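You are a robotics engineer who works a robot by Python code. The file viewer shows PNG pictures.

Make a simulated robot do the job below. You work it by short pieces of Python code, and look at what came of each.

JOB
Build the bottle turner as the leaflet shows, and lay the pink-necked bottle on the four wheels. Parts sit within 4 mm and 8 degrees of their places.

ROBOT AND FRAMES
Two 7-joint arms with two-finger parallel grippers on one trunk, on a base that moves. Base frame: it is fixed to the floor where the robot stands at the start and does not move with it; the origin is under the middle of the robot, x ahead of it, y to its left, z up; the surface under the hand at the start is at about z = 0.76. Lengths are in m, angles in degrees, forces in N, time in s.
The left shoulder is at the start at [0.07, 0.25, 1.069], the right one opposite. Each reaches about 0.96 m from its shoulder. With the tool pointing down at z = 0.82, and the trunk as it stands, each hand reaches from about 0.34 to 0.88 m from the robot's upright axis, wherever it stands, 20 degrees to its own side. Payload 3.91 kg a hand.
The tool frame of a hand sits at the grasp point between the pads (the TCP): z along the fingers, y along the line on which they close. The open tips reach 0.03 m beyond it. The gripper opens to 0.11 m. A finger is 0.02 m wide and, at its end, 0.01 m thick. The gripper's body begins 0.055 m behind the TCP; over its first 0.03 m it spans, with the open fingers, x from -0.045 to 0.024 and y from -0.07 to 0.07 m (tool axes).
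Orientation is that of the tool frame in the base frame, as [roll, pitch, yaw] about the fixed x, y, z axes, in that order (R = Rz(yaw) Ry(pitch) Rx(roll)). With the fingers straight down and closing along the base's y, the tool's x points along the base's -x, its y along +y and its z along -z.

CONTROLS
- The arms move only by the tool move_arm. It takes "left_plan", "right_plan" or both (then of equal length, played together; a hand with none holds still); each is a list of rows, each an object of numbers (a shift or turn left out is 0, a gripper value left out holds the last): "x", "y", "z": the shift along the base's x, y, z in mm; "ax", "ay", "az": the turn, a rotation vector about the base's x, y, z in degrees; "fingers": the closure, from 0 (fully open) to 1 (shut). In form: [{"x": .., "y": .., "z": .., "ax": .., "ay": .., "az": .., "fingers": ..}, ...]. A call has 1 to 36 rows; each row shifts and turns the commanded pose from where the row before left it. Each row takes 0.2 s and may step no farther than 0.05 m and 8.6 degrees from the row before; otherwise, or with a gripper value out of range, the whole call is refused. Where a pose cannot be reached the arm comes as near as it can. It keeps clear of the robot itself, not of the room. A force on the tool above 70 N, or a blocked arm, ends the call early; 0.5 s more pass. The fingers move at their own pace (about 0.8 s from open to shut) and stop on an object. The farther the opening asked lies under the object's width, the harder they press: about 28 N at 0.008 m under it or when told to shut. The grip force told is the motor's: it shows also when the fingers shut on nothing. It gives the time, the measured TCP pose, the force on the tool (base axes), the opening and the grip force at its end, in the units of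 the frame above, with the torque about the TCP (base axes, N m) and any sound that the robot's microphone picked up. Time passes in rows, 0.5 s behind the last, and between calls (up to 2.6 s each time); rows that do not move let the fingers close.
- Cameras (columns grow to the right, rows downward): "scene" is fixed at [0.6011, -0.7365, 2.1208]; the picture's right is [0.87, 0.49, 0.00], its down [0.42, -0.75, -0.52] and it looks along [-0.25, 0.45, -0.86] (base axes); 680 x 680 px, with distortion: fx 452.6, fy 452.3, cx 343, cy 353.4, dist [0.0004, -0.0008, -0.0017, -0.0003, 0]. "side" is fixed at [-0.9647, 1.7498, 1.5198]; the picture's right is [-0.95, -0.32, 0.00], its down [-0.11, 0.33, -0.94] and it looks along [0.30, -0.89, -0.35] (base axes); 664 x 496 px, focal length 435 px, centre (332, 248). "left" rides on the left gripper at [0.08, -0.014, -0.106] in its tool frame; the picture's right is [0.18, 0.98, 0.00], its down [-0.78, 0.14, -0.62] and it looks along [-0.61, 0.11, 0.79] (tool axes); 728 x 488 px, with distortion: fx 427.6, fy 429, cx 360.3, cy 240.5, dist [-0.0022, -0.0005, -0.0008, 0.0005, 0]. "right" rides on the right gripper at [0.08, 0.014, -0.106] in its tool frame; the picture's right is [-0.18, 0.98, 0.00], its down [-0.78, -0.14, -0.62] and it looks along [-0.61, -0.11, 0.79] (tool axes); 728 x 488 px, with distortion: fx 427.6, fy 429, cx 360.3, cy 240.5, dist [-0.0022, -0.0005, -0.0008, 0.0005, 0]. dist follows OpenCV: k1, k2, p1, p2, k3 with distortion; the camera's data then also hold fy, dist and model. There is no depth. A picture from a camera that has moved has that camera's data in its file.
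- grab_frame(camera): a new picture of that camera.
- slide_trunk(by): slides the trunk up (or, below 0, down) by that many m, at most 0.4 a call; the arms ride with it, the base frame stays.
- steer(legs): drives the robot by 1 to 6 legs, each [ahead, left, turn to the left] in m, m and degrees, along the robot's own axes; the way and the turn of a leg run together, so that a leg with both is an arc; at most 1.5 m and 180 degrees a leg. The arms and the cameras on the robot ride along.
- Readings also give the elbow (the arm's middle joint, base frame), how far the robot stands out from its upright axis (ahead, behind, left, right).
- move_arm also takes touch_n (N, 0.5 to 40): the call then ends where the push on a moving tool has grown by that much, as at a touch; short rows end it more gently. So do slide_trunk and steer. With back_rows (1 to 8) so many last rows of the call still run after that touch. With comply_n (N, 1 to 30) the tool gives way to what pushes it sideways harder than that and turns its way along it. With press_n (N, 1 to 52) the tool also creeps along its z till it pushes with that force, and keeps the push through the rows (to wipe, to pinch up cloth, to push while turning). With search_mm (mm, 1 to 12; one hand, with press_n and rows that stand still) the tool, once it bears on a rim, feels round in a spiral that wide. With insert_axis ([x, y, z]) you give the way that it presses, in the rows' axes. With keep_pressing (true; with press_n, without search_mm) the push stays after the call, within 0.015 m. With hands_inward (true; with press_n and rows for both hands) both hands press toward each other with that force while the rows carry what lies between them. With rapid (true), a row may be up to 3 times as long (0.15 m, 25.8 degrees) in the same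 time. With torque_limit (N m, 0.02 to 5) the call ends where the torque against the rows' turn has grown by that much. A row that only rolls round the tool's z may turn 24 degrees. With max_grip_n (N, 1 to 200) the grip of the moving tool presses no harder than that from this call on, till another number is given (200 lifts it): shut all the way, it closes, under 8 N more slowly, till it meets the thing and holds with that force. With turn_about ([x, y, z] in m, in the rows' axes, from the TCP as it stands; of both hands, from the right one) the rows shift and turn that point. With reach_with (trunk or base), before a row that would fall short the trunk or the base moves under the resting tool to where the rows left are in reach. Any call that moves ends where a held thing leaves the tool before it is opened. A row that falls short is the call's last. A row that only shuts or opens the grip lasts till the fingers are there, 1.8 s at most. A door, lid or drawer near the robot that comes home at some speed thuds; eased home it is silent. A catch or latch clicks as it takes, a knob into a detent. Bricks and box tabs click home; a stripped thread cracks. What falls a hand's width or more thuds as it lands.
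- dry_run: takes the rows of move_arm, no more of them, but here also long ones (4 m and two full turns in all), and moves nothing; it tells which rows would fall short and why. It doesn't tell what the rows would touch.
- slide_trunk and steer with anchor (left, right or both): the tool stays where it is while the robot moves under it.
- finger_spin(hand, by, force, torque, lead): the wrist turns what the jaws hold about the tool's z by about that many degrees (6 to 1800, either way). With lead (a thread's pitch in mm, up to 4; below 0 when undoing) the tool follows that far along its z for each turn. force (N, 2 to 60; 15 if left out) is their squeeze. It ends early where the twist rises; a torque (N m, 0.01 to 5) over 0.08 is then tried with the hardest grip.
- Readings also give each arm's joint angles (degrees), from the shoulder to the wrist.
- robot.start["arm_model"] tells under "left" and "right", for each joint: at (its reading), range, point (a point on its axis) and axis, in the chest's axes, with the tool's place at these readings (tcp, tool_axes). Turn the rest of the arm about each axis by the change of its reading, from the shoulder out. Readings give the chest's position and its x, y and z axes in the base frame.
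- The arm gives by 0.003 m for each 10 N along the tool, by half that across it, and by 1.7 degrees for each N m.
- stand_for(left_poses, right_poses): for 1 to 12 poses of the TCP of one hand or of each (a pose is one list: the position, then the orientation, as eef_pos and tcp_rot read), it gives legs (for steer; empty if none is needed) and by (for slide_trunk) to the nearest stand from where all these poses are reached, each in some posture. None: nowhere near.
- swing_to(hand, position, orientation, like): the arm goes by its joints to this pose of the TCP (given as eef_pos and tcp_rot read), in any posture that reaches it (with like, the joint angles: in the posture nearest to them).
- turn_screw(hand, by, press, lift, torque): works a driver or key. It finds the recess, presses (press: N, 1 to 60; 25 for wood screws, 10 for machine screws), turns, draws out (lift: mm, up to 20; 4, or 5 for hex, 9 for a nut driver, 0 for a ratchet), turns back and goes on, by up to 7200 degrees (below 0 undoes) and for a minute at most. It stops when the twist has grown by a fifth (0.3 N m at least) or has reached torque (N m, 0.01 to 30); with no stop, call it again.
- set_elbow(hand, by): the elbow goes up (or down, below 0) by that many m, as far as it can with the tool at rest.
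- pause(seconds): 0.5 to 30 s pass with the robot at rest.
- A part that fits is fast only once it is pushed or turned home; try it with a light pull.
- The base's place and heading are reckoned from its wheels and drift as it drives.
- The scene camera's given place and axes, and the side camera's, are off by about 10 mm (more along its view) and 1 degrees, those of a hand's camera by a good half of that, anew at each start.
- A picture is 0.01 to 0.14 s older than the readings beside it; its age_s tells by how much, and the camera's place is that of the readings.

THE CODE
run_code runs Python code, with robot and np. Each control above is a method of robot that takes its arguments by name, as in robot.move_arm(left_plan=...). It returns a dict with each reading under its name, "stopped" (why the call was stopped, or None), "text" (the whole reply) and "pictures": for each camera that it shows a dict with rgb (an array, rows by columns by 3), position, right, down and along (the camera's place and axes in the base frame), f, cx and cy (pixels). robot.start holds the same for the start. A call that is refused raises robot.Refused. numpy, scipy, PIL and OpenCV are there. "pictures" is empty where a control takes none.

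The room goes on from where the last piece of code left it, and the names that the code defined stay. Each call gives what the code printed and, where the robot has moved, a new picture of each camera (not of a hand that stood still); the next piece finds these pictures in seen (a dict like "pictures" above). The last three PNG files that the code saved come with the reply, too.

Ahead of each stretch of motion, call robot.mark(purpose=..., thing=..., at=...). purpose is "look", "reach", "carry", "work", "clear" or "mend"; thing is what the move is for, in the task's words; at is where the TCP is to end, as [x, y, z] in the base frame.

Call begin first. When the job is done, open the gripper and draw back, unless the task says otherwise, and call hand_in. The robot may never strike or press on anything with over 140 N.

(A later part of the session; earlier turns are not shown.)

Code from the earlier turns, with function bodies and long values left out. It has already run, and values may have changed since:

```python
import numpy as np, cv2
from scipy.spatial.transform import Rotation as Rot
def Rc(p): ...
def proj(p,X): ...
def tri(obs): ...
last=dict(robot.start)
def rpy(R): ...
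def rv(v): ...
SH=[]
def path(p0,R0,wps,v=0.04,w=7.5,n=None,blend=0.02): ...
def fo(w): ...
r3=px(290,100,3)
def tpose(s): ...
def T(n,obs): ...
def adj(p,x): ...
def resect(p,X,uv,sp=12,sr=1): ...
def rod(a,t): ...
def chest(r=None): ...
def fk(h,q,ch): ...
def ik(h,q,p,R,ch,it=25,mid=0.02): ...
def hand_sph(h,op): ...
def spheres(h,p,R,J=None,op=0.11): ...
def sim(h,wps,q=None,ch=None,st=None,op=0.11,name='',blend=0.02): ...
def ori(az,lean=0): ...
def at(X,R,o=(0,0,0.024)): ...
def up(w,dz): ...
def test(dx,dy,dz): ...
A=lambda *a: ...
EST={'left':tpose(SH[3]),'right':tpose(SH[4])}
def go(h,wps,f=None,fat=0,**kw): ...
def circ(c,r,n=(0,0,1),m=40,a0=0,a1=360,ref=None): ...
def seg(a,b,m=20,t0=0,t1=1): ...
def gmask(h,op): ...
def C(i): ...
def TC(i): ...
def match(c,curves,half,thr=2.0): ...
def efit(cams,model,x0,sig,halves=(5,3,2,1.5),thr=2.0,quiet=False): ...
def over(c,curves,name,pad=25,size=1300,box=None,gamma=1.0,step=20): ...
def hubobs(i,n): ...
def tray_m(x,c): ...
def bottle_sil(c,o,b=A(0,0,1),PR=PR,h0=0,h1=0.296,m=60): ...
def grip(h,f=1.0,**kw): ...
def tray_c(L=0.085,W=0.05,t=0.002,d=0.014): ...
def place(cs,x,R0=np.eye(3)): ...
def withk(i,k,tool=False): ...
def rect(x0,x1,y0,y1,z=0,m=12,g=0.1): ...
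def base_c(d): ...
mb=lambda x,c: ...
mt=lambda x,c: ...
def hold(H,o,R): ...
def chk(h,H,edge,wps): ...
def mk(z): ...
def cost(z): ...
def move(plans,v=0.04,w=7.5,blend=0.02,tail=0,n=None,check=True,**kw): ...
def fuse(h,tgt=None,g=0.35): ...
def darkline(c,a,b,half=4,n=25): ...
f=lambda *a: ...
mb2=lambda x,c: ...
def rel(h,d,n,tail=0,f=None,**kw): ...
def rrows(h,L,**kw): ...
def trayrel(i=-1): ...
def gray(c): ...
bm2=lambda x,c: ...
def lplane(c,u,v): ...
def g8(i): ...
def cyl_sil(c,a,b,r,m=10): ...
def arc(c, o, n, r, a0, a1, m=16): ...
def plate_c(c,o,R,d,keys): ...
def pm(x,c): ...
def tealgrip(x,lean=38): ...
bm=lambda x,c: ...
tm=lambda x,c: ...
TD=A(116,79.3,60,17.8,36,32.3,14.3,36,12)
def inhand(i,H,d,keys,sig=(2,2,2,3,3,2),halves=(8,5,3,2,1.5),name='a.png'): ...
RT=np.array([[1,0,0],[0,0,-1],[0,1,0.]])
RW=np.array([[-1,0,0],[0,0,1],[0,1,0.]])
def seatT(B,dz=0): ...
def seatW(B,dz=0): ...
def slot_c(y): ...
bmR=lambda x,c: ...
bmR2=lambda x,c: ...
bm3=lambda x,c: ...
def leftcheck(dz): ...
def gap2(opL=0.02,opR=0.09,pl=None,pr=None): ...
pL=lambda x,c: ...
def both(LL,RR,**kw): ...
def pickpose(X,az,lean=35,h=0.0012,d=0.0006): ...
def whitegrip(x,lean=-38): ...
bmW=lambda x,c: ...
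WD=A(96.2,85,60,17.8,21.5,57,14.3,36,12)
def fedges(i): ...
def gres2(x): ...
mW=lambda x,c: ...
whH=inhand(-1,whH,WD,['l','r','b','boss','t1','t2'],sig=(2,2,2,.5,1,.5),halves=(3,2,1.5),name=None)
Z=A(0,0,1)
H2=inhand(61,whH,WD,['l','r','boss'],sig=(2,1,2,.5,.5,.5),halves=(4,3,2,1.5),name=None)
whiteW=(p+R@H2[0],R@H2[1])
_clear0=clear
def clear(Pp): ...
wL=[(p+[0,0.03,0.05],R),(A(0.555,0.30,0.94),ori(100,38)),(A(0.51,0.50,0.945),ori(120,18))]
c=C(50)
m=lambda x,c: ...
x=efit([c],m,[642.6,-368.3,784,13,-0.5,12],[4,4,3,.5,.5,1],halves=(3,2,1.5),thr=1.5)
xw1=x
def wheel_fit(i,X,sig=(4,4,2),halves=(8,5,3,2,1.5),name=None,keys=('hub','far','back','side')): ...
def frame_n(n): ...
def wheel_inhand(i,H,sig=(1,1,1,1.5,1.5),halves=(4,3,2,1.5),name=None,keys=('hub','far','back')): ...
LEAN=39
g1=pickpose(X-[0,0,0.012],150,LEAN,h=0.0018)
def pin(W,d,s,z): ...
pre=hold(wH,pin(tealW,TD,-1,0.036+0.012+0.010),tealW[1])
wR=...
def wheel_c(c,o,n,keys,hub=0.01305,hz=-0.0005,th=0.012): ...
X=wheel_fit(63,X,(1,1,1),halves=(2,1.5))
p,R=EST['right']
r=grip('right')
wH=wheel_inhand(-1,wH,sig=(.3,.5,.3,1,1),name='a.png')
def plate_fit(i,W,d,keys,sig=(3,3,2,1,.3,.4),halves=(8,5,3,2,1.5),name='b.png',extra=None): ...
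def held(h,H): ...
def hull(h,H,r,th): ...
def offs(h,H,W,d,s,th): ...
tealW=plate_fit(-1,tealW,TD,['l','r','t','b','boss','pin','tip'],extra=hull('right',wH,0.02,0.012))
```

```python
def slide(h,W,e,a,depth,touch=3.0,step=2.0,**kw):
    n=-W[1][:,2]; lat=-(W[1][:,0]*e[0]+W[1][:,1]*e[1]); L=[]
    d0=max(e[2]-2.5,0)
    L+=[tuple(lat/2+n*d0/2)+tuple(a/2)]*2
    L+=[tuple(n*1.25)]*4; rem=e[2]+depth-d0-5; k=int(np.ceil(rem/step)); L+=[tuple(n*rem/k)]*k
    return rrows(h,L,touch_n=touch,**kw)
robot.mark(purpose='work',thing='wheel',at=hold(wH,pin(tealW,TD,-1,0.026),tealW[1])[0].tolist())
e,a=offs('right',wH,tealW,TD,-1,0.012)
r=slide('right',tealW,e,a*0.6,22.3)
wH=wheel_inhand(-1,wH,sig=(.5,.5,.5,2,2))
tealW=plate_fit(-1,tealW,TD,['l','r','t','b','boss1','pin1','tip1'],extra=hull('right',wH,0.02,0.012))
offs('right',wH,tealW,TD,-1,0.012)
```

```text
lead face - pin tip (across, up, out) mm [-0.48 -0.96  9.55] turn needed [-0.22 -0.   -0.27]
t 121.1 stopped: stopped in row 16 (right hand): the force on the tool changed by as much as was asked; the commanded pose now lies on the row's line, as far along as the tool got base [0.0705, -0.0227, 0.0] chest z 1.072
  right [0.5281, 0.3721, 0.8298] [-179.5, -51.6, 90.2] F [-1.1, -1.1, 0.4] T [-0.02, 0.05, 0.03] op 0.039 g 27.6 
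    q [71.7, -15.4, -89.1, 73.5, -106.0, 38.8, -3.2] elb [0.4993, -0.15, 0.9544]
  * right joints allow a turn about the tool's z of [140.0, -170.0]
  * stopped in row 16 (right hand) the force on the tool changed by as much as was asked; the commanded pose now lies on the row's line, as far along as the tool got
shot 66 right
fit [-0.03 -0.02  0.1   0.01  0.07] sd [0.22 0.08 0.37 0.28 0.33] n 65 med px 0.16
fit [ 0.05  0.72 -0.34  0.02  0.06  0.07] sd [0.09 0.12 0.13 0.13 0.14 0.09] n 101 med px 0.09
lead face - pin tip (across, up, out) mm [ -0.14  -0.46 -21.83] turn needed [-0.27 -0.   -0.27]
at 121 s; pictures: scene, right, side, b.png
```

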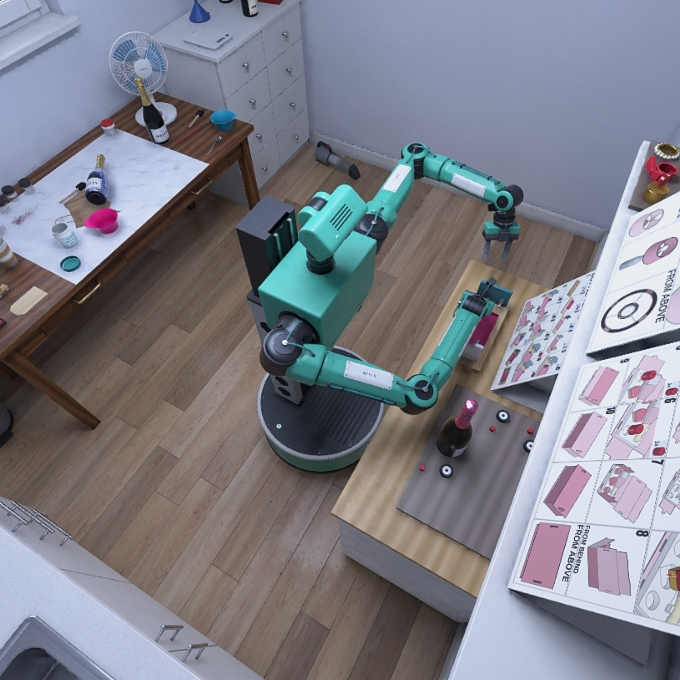

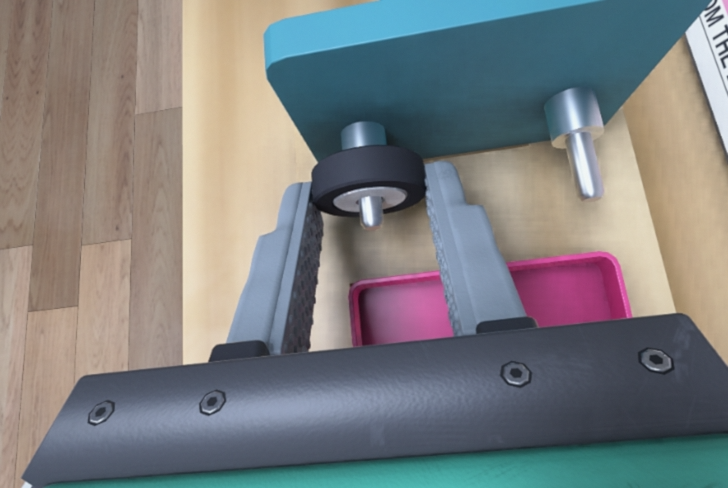

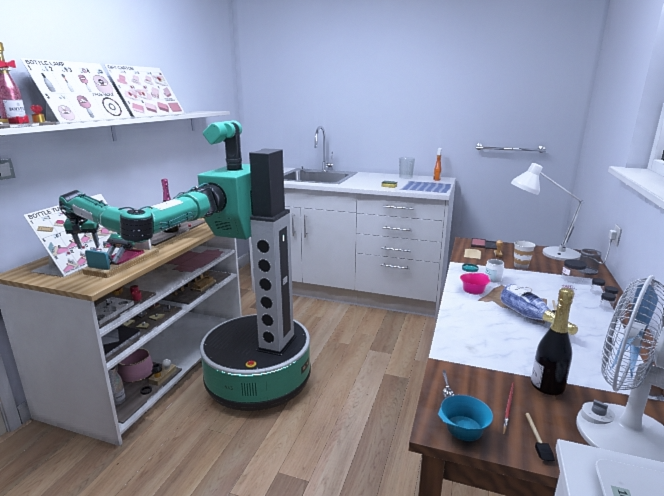

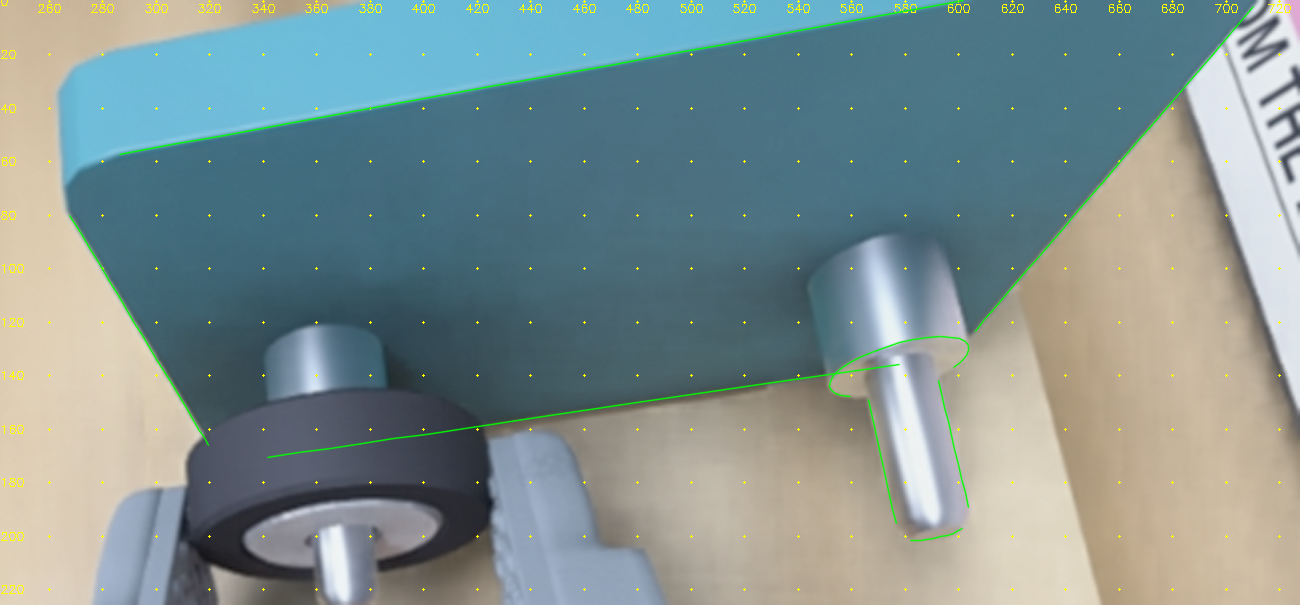

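```python
def simok(h,wps,op,need,name=''):
    ch=chest(); q=np.array(last[h+'_joint angles'],float); mn={}; me=0
    for a,Q in path(*EST[h],wps,v=0.02,w=4,blend=0.015):
        q,e,J=ik(h,q,a,Q,ch); me=max(me,e)
        for k,v in clear(spheres(h,a,Q,J,op)).items(): mn[k]=min(mn.get(k,9),v)
    ok=me<0.001 and all(mn[k]>=v/1e3 for k,v in need.items() if k in mn)
    print(name,h,'ok' if ok else 'NOT OK','q',np.round(q).astype(int),f'err {me*1e3:.0f}',{k:int(v*1e3) for k,v in mn.items()}); return ok
BOT=A(0.6475,-0.160,0.771)
NEED=dict(bot=15,leaf=18,white=15,tray=8)
g2=pickpose(A(0.671,-0.244,0.7717),-40,LEAN,h=0.0018)
tips=np.array([[x,y,z] for x in(-.01,.01) for y in(-.043,.043) for z in(0.03,0.01)])@g2[1].T+g2[0]; print('tips to bottle',np.linalg.norm(tips[:,:2]-BOT[:2],axis=1).min()-0.044)
p,R=EST['right']
wR=[(p+[0,-0.025,0.025],R),(p+[-0.03,-0.08,0.075],rv([-6,0,0])@R),(A(0.455,0.05,0.925),ori(65,-25)),(A(0.475,-0.22,0.90),ori(20,5)),(A(0.60,-0.32,0.865),ori(-25,30)),up(g2,0.035)]
if simok('right',wR+[g2],0.054,NEED):
    robot.mark(purpose='clear',thing='wheel',at=wR[0][0].tolist()); grip('right',fo(0.054))
    robot.mark(purpose='reach',thing='wheel',at=g2[0].tolist()); go('right',wR,blend=0.015)
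    X=wheel_fit(-1,[0.671,-0.244,0.7837],name='a.png')
```

```text
tips to bottle 0.01370277499869585
 right ok q [ 80  39 -93  72 -57  92  70] err 0 {'bot': 32, 'leaf': 130, 'tab': 7, 'teal': 7, 'white': 30, 'tray': 26}
t 122.3 stopped: None base [0.0706, -0.0226, 0.0] chest z 1.072
  right [0.5283, 0.3706, 0.8299] [-179.5, -51.4, 90.4] F [0.3, -0.5, -0.6] T [-0.01, -0.03, -0.01] op 0.0539 g 0.0 
    q [71.7, -15.3, -89.1, 73.7, -105.9, 38.9, -3.1] elb [0.4993, -0.1491, 0.9551]
  * left_mean force [0.0, -0.37, 0.05]
  * right_mean force [-0.19, 0.0, -0.02]
  * right joints allow a turn about the tool's z of [140.0, -170.0]
shot 67 right
   right err mm [ 0.2 -0.7  0.3] deg [-0.17  0.03  0.1 ]
t 128.4 stopped: None base [0.0705, -0.0227, 0.0] chest z 1.0756
  right [0.6794, -0.2499, 0.8389] [179.8, 39.0, -39.8] F [0.0, 0.4, -0.2] T [0.0, 0.0, -0.01] op 0.0539 g 0.1 
    q [82.2, 40.1, -90.2, 74.1, -57.1, 95.0, 73.3] elb [0.4531, -0.5164, 1.0341]
  * right joints allow a turn about the tool's z of [120.0, -250.0]
shot 68 right
   right err mm [-0.6  1.7  0.9] deg [-0.16  0.11  0.44]
fit [ 670.63 -243.84  782.8 ] sd [0.19 0.19 0.17] n 98 med px 0.18
at 128 s; pictures: scene, right, side, a.png
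```

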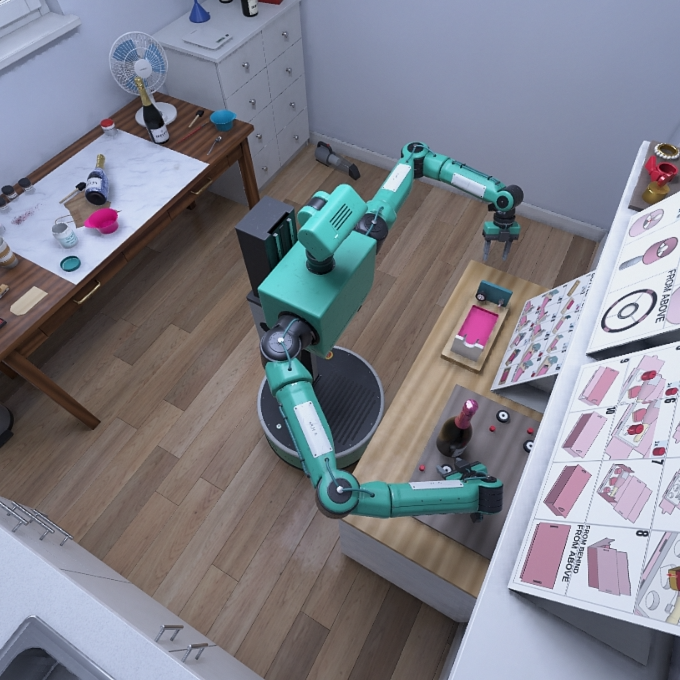

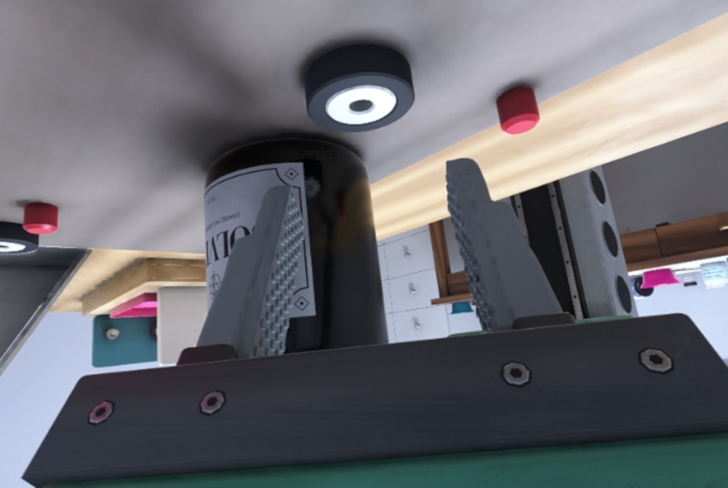

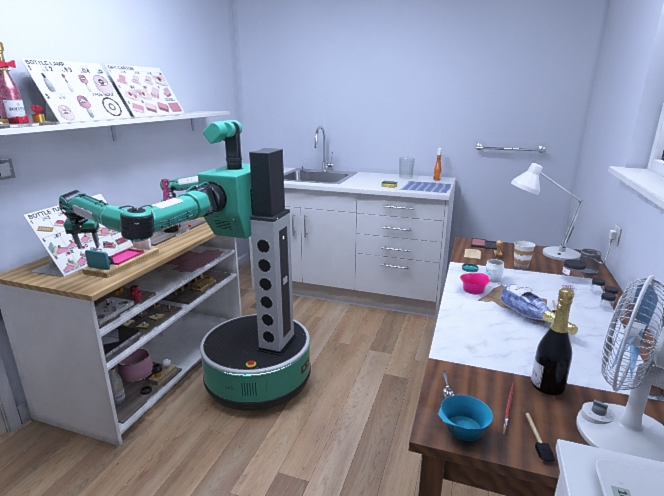

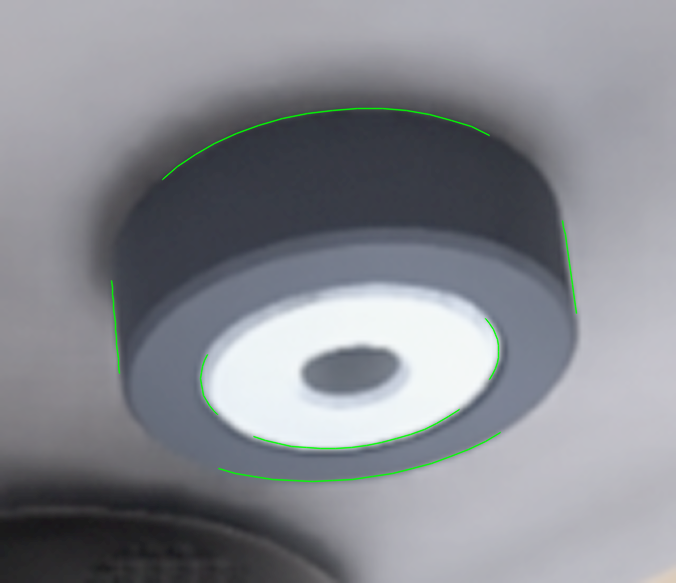

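```python
def take_wheel(h,X,az):
    g=pickpose(X-[0,0,0.012],az,LEAN,h=0.0019); r=go(h,[g],v=0.014)
    X=wheel_fit(-1,X,(1,1,1),halves=(5,3,2,1.5)); d=(pickpose(X-[0,0,0.012],az,LEAN,h=0.0019)[0]-EST[h][0])*1e3; print('needed',d)
    assert not r['bad'] and np.abs(d).max()<2.5
    p,R=EST[h]; H=(R.T@(X-p),frame_n(R.T@Z))
    r=grip(h); assert 0.035<r[h+'_opening']<0.042
    H=wheel_inhand(-1,(H[0]*[1,0,1],H[1]),sig=(.5,.5,.5,1,1)); print(H[0]); return H
wH=take_wheel('right',X,-40)
pre=hold(wH,pin(tealW,TD,1,0.058),tealW[1]); fin=hold(wH,pin(tealW,TD,1,0.026),tealW[1]); p,R=EST['right']
wR=[(p+[0.003,-0.008,0.035],R),(A(0.60,-0.32,0.865),ori(-25,30)),(A(0.475,-0.22,0.90),ori(20,5)),(A(0.47,0.08,0.935),ori(68,-25)),(pre[0]+[-0.02,-0.035,0.05],rv([-5,0,0])@pre[1]),pre]
if simok('right',wR+[fin],0.04,NEED):
    robot.mark(purpose='carry',thing='wheel',at=fin[0].tolist()); go('right',wR,blend=0.015)
    wH=wheel_inhand(-1,wH,sig=(.3,.5,.3,1,1))
    tealW=plate_fit(-1,tealW,TD,['l','r','t','b','boss1','pin1','tip'],extra=hull('right',wH,0.02,0.012))
    e,a=offs('right',wH,tealW,TD,1,0.012)
```

```text
t 129.9 stopped: None base [0.0706, -0.0227, 0.0] chest z 1.0755
  right [0.6803, -0.2517, 0.8032] [179.6, 39.0, -40.2] F [0.7, -0.6, 0.0] T [0.03, 0.03, -0.01] op 0.0539 g 0.0 
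    q [79.4, 39.7, -90.8, 72.7, -58.6, 92.7, 71.4] elb [0.4548, -0.5133, 1.0182]
  * right joints allow a turn about the tool's z of [120.0, -250.0]
shot 69 right
   right err mm [ 0.4 -0.8  0.9] deg [-0.25  0.19  0.12]
fit [ 670.68 -242.85  782.64] sd [0.19 0.19 0.11] n 97 med px 0.18
needed [-0.0941  1.2695 -0.478 ]
t 130.8 stopped: None base [0.0705, -0.0227, 0.0] chest z 1.0755
  right [0.6808, -0.252, 0.8042] [179.3, 39.0, -40.4] F [0.0, 0.3, -0.5] T [-0.02, 0.02, -0.02] op 0.0389 g 28.2 
    q [79.5, 39.5, -90.8, 72.6, -58.5, 92.8, 71.5] elb [0.4563, -0.5162, 1.0161]
  * left_mean force [0.14, 0.09, -0.2]
  * right_mean force [0.03, 0.33, -0.03]
  * right joints allow a turn about the tool's z of [120.0, -250.0]
shot 70 right
   right err mm [0.5 0.2 1.5] deg [-0.32  0.24  0.03]
fit [-0.47 -0.12 -0.22 -0.71  0.38] sd [0.21 0.07 0.35 0.25 0.31] n 68 med px 0.09
[ 0.0019 -0.0001  0.0232]
 right ok q [ 72 -18 -86  59 -93  39 -21] err 0 {'bot': 35, 'leaf': 66, 'tab': 15, 'teal': 0, 'white': 28, 'tray': 22}
t 136.9 stopped: None base [0.0705, -0.0227, 0.0] chest z 1.0687
  right [0.6001, 0.3388, 0.8322] [179.9, -51.6, 90.0] F [-0.1, -0.2, -0.3] T [0.03, -0.05, -0.02] op 0.0389 g 27.9 
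    q [70.9, -12.2, -83.5, 68.0, -98.1, 41.9, -17.1] elb [0.5052, -0.1719, 0.9427]
  * right joints allow a turn about the tool's z of [190.0, -150.0]
shot 71 right
   right err mm [ 0.  -0.7  0.8] deg [-0.06 -0.17  0.16]
fit [-0.07 -0.06  0.02  0.19 -0.09] sd [0.14 0.08 0.25 0.22 0.29] n 69 med px 0.12
fit [-0.05 -0.41 -0.97 -1.1  -0.12  0.04] sd [0.13 0.15 0.21 0.15 0.16 0.11] n 94 med px 0.20
lead face - pin tip (across, up, out) mm [ 0.03  0.26 10.53] turn needed [-1.27 -0.01  0.08]
at 137 s; pictures: scene, right, side, b.png
```

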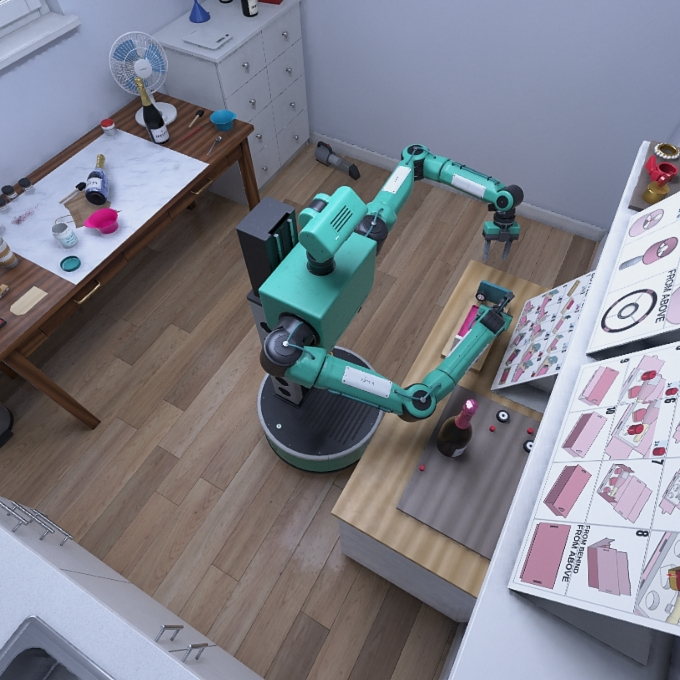

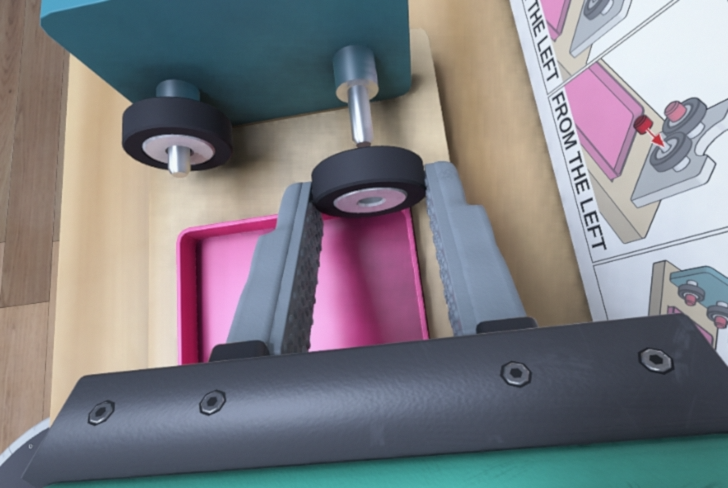

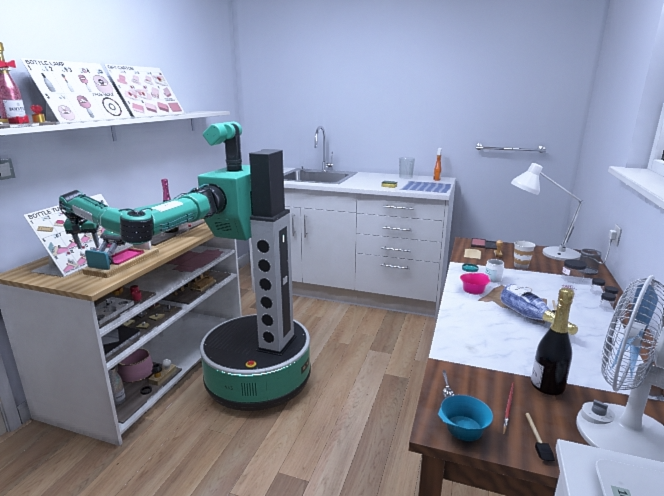

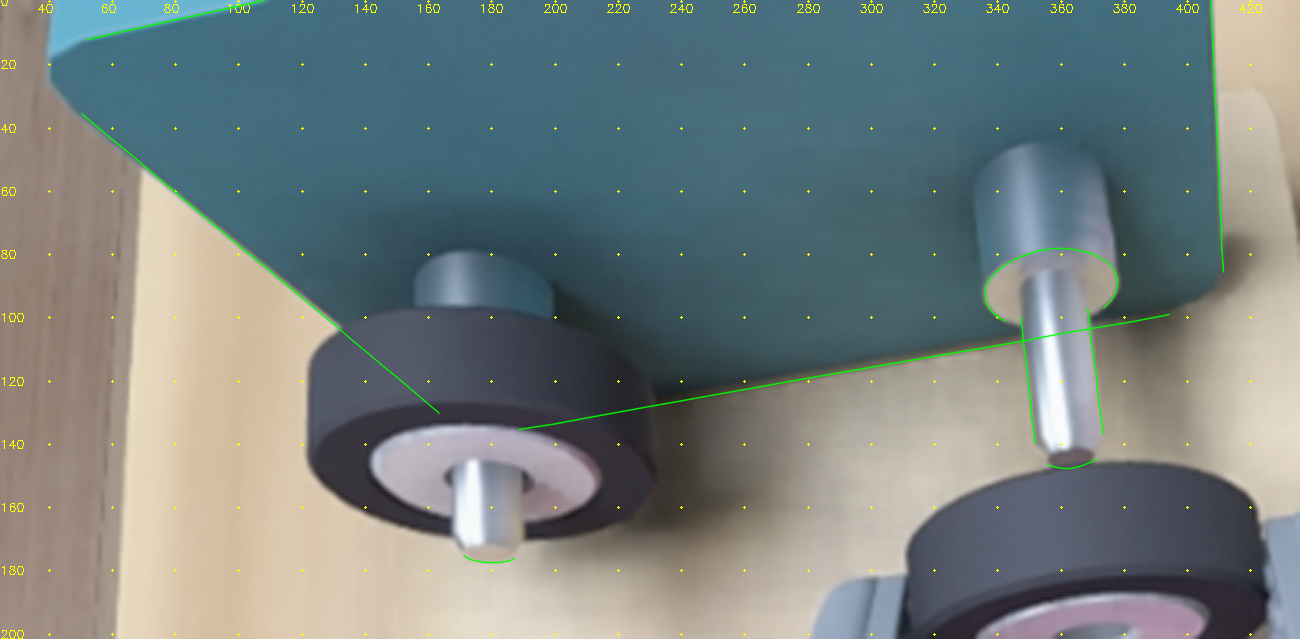

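```python
robot.mark(purpose='work',thing='wheel',at=fin[0].tolist())
Wd=(tealW[0],rv([-0.2,0,0.35])@RT)
r=slide('right',Wd,A(e[0],0,e[2]),A(0,0,0),22.3)
wH=wheel_inhand(-1,wH,sig=(.5,.5,.5,2,2))
tealW=plate_fit(-1,tealW,TD,['l','r','t','b','tip'],extra=None,name=None)
e,a=offs('right',wH,tealW,TD,1,0.012)
# cap geometry from shot 68
def cap_c(c,o,n,keys,r=0.008,h=0.014,ch=0.0015):
    out=[]
    if 'side' in keys: out+=cyl_sil(c,o-n*(ch+.0007),o-n*(h-0.001),r,14)
    if 'far' in keys: out.append(arc(c,o,n,r-ch,130,230,16))
    if 'back' in keys: out.append(arc(c,o-n*h,n,r,-65,65,20))
    return out
def cap_fit(i,X,sig,free=False,halves=(8,5,3,2,1.5),name=None):
    c=C(i); m=lambda x,c:cap_c(c,x[:3]/1e3,Z,['side','far','back'],*(x[3:]/1e3))
    x=efit([c],m,np.r_[np.array(X)*1e3,CD],np.r_[sig,[1,2,.01] if free else [.01]*3],halves=halves,thr=3)
    if name: over(c,m(x,c),name,size=600,pad=15,step=0)
    return x
CD=A(8,14,1.5)
print(tri([(C(68),519.5,124),(C(4),487,90.5),(C(20),566,143),(C(1),*r3(508,213))]))
x=cap_fit(68,[0.6035,-0.2725,0.7855],[1,1,1],True,name='a.png')
x=cap_fit(21,[0.889,-0.2775,0.7855],[1,1,1],True,name='b.png')
x=cap_fit(6,[0.745,-0.0505,0.7855],[2,2,.5],True,name='c.png')
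```

```text
t 140.4 stopped: None base [0.0705, -0.0227, 0.0] chest z 1.0686
  right [0.6009, 0.3724, 0.8313] [180.0, -51.6, 89.9] F [0.7, -0.9, -0.1] T [-0.01, -0.04, 0.02] op 0.0389 g 28.5 
    q [70.8, -17.6, -83.1, 60.7, -96.8, 41.8, -20.0] elb [0.496, -0.1358, 0.9453]
  * right joints allow a turn about the tool's z of [190.0, -150.0]
shot 72 right
   right err mm [ 0.9  0.5 -0.4] deg [-0.09 -0.01  0.05]
fit [-0.    0.01  0.04  0.05  0.02] sd [0.22 0.08 0.37 0.3  0.33] n 66 med px 0.17
fit [-0.36  0.69  1.13  0.61  0.11  0.51] sd [0.11 0.15 0.21 0.17 0.14 0.11] n 75 med px 0.12
lead face - pin tip (across, up, out) mm [  0.47  -0.34 -21.82] turn needed [-0.68 -0.01  0.56]
(array([ 0.6041, -0.2722,  0.7832]), [0.001, 0.0005, 0.0009, 0.0007])
fit [ 603.8  -271.97  785.34    7.87   14.19    1.5 ] sd [0.84 0.36 0.41 0.07 0.17 0.01] n 63 med px 0.07
fit [ 890.2  -277.4   786.61    7.78   14.51    1.5 ] sd [0.2  0.93 0.31 0.06 0.13 0.01] n 64 med px 0.09
fit [744.58 -49.21 785.54   8.24  14.27   1.5 ] sd [0.2  0.31 0.5  0.16 0.72 0.01] n 39 med px 0.16
at 140 s; pictures: scene, right, side, a.png, b.png, c.png
```

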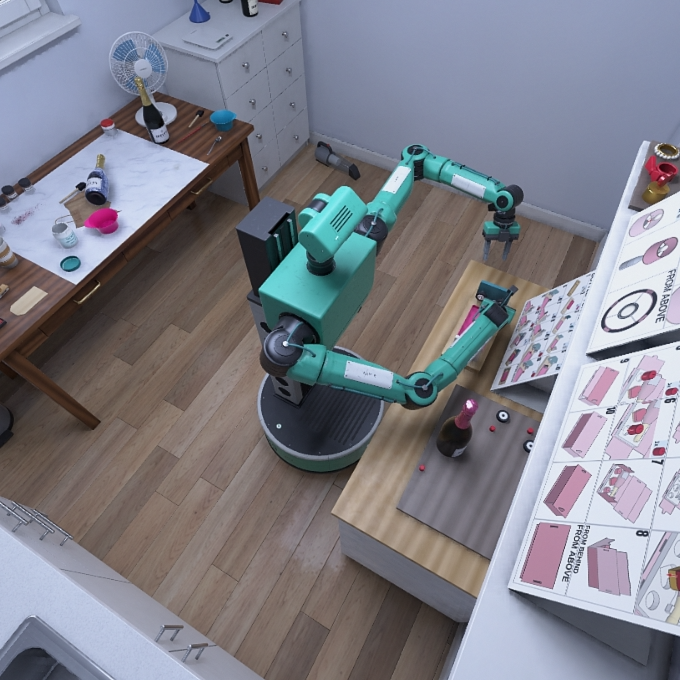

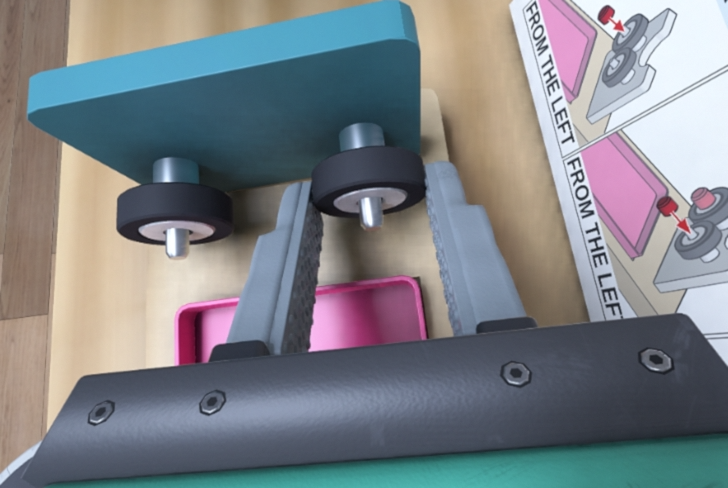

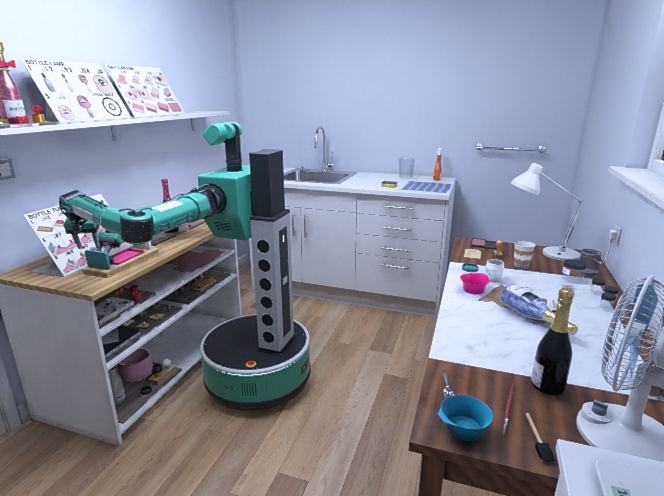

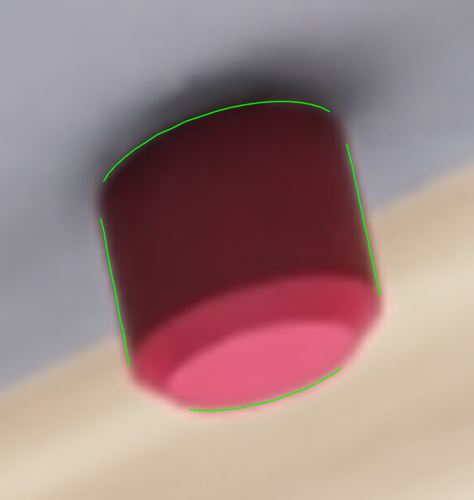

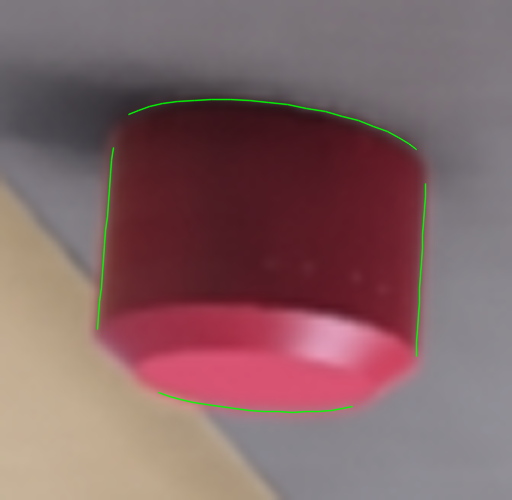

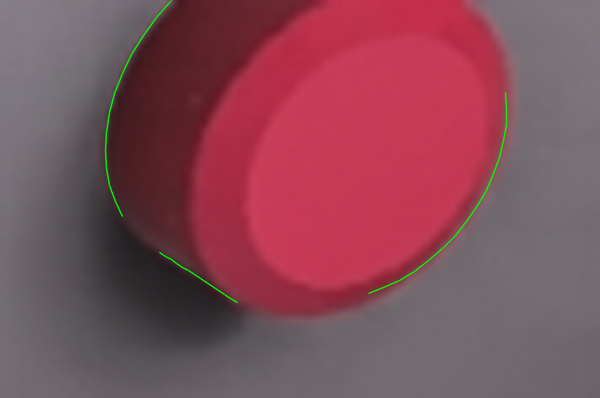

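```python
CD=A(7.9,14.3,2.0)
gc1=pickpose(A(0.6038,-0.272,0.7713),178,LEAN,h=0.002)
p,R=EST['right']
wR=[(p+[0,-0.025,0.025],R),(p+[-0.04,-0.08,0.08],rv([-6,0,0])@R),(A(0.47,0.06,0.935),ori(115,-22)),(A(0.49,-0.19,0.885),ori(160,20)),up(gc1,0.035)]
if simok('right',wR+[gc1],0.04,NEED):
    robot.mark(purpose='clear',thing='wheel',at=wR[0][0].tolist()); grip('right',fo(0.053))
    robot.mark(purpose='reach',thing='red cap',at=gc1[0].tolist()); go('right',wR,f=fo(0.032),fat=0.4,blend=0.015)
    iC=len(SH)-1; xc=cap_fit(iC,[0.6038,-0.272,0.7855],[1.5,1.5,1],name='a.png')
    g3=pickpose(A(0.759,0.007,0.7713),200,LEAN,h=0.0019)
    wL=[(A(0.545,0.28,0.955),ori(150,22)),(A(0.63,0.07,0.925),ori(183,32)),(A(0.73,0.0,0.865),ori(198,38)),up(g3,0.035)]
    if simok('left',wL+[g3],0.056,NEED):
        robot.mark(purpose='reach',thing='wheel',at=g3[0].tolist()); go('left',wL,blend=0.015)
        X=wheel_fit(-1,[0.759,0.007,0.7833],name='b.png')
```

```text
right ok q [  91   59 -113  131 -146   68  -89] err 0 {'bot': 35, 'leaf': 68, 'tab': 7, 'teal': 7, 'white': 35, 'tray': 27}
t 141.0 stopped: None base [0.0706, -0.0226, 0.0] chest z 1.0686
  right [0.6008, 0.373, 0.8304] [-180.0, -51.5, 89.8] F [-0.1, 0.2, 0.6] T [0.0, -0.02, -0.03] op 0.0532 g 0.2 
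    q [70.8, -17.7, -83.1, 60.5, -96.7, 41.8, -20.0] elb [0.4953, -0.1341, 0.9464]
  * left_mean force [-0.03, 0.0, 0.32]
  * right_mean force [0.11, -0.46, 0.03]
  * right joints allow a turn about the tool's z of [190.0, -150.0]
shot 73 right
   right err mm [-0.1  0.4 -1.4] deg [-0.13  0.02 -0.02]
t 146.7 stopped: None base [0.0705, -0.0227, 0.0] chest z 1.0714
  right [0.5919, -0.2729, 0.8395] [180.0, 38.9, 178.1] F [-0.6, 0.3, -0.1] T [0.0, 0.03, 0.02] op 0.0319 g 0.0 
    q [91.7, 60.0, -107.8, 133.5, -140.8, 71.8, -92.7] elb [0.3577, -0.6136, 1.0684]
  * right joints allow a turn about the tool's z of [320.0, -100.0]
shot 74 right
   right err mm [ 1.  -0.9  1.5] deg [0.01 0.09 0.16]
fit [ 604.66 -271.99  785.34    7.9    14.3     2.  ] sd [0.5  0.08 0.31 0.01 0.01 0.01] n 64 med px 0.12
 left ok q [ 74  15 -87  90  36 -92  94] err 0 {'bot': 41, 'leaf': 33, 'tab': 7, 'teal': 70, 'white': 34, 'tray': 109}
t 151.4 stopped: None base [0.0705, -0.0227, 0.0] chest z 1.0677
  left [0.7479, 0.0041, 0.8352] [179.9, 38.9, -159.8] F [0.5, 0.2, 0.1] T [-0.01, 0.0, 0.02] op 0.0561 g 0.1 
    q [75.9, 15.9, -84.2, 92.0, 37.4, -95.0, 92.7] elb [0.5186, 0.3126, 0.9717]
  * left joints allow a turn about the tool's z of [290.0, -130.0]
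shot 75 left
   left err mm [ 0.7  1.2 -2.2] deg [0.05 0.13 0.16]
fit [759.15   7.62 785.21] sd [0.23 0.13 0.17] n 98 med px 0.14
at 151 s; pictures: scene, right, left, side, a.png, b.png
```

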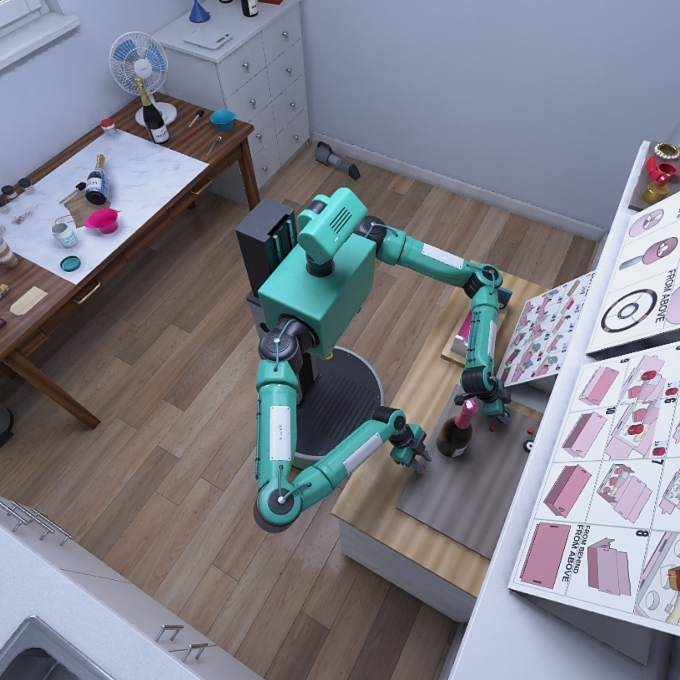

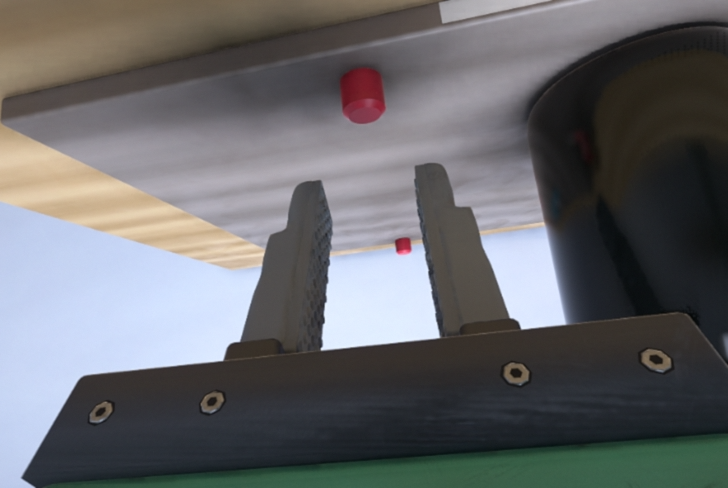

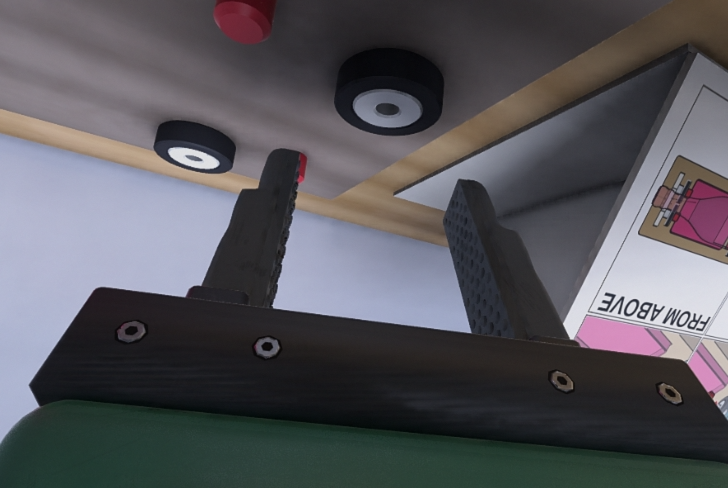

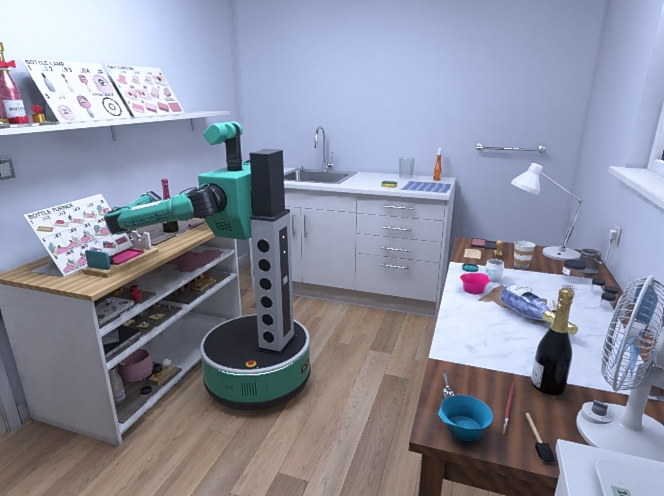

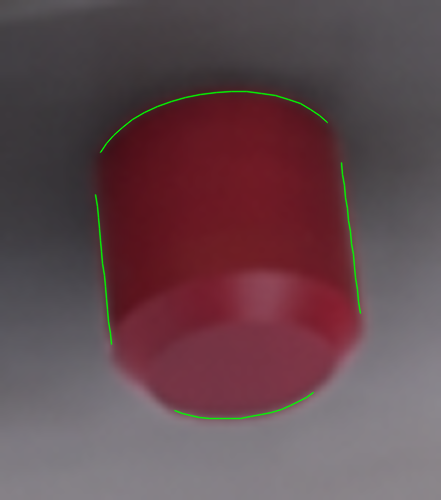

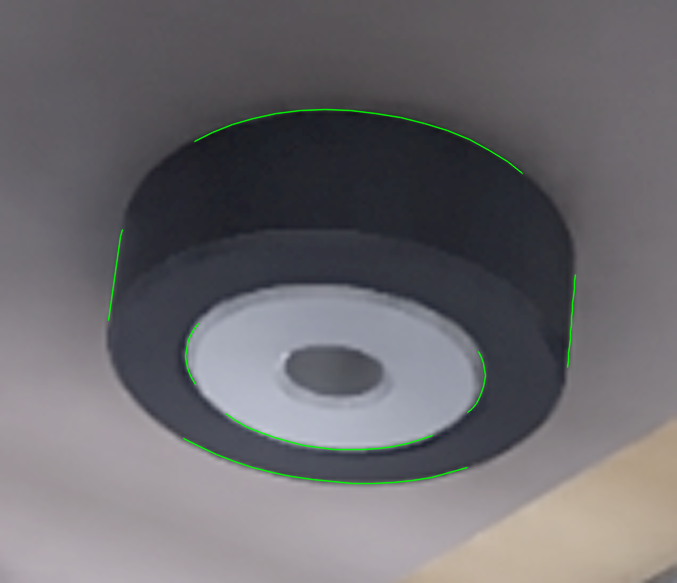

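```python
wH=take_wheel('left',X,200)
whiteW=(whiteW[0],rv([-0.3,0,0.3])@RW)
pre=hold(wH,pin(whiteW,WD,-1,0.058),whiteW[1]); fin=hold(wH,pin(whiteW,WD,-1,0.026),whiteW[1]); p,R=EST['left']; print(pre[0],rpy(pre[1]))
wL=[(p+[-0.003,0,0.035],R),(A(0.66,0.02,0.91),ori(212,25)),(A(0.58,0.16,0.955),ori(242,-10)),(pre[0]+[-0.005,0.03,0.05],rv([6,0,0])@pre[1]),pre]
wedge=circ([0,0,-0.006],0.021); mn=chk('left',wH,wedge,wL[:-1])
if simok('left',wL,0.04,dict(NEED,teal=15)) and mn['white']>0.015:
    robot.mark(purpose='carry',thing='wheel',at=fin[0].tolist()); go('left',wL,blend=0.015)
    wH=wheel_inhand(-1,wH,sig=(.3,.5,.3,1,1))
    whiteW=plate_fit(-1,whiteW,WD,['l','r','tl','tr','b','boss','pin','tip'],sig=(3,3,2,.7,.3,.4),extra=hull('left',wH,0.02,0.012))
    e,a=offs('left',wH,whiteW,WD,-1,0.012)
```

```text
t 152.7 stopped: None base [0.0706, -0.0227, 0.0] chest z 1.0673
  left [0.747, 0.0024, 0.8028] [179.9, 38.9, -159.8] F [-0.2, -0.5, -0.2] T [0.02, -0.04, -0.01] op 0.0561 g 0.0 
    q [74.0, 15.6, -86.3, 90.7, 35.6, -92.6, 94.0] elb [0.516, 0.3118, 0.9613]
  * left joints allow a turn about the tool's z of [290.0, -130.0]
shot 76 left
   left err mm [-0.6 -0.3 -1.4] deg [0.01 0.18 0.12]
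fit [758.93   8.7  784.45] sd [0.23 0.13 0.12] n 100 med px 0.16
needed [-0.0091  1.1891 -0.2785]
t 153.8 stopped: None base [0.0705, -0.0227, 0.0] chest z 1.0673
  left [0.7471, 0.0027, 0.8027] [-179.9, 38.9, -159.7] F [0.0, -0.2, 0.6] T [0.0, 0.04, -0.02] op 0.0388 g 27.5 
    q [73.9, 15.7, -86.1, 90.8, 35.5, -92.4, 94.1] elb [0.5163, 0.3164, 0.9626]
  * left_mean force [-0.01, 0.02, 0.11]
  * right_mean force [0.19, -0.14, -0.16]
  * left joints allow a turn about the tool's z of [290.0, -130.0]
shot 77 left
   left err mm [-0.3  0.1 -0.9] deg [-0.19  0.06  0.08]
fit [-0.39  0.05  0.05 -0.53 -0.1 ] sd [0.21 0.09 0.39 0.27 0.33] n 68 med px 0.15
[0.0022 0.0001 0.0231]
[0.586  0.2363 0.8545] [179.9981 -51.8858 -89.6226]
part clearance {'bot': 0.121, 'leaf': 0.045, 'tab': -0.001, 'teal': 0.142, 'white': 0.031, 'tray': 0.07}
 left ok q [ 54  69 -61 108 123 -61 114] err 0 {'bot': 42, 'leaf': 38, 'tab': 16, 'teal': 60, 'white': 26, 'tray': 45}
t 158.6 stopped: None base [0.0705, -0.0226, 0.0] chest z 1.0675
  left [0.5866, 0.235, 0.8534] [-179.8, -51.7, -89.5] F [0.5, -0.2, -0.3] T [0.0, 0.01, 0.02] op 0.0388 g 27.7 
    q [55.5, 69.1, -62.7, 109.2, 122.6, -60.1, 114.6] elb [0.2757, 0.5937, 0.9847]
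  * left joints allow a turn about the tool's z of [290.0, -60.0]
shot 78 left
   left err mm [ 1.1 -0.7 -0.8] deg [ 0.11 -0.11  0.2 ]
fit [0.03 0.06 0.12 0.   0.13] sd [0.13 0.07 0.25 0.23 0.31] n 71 med px 0.12
fit [-0.1   2.51  0.07  1.01 -0.12 -0.12] sd [0.14 0.15 0.19 0.12 0.13 0.1 ] n 138 med px 0.20
lead face - pin tip (across, up, out) mm [-0.51 -1.26  8.17] turn needed [ 0.97  0.01 -0.32]
at 159 s; pictures: scene, left, side, b.png
```

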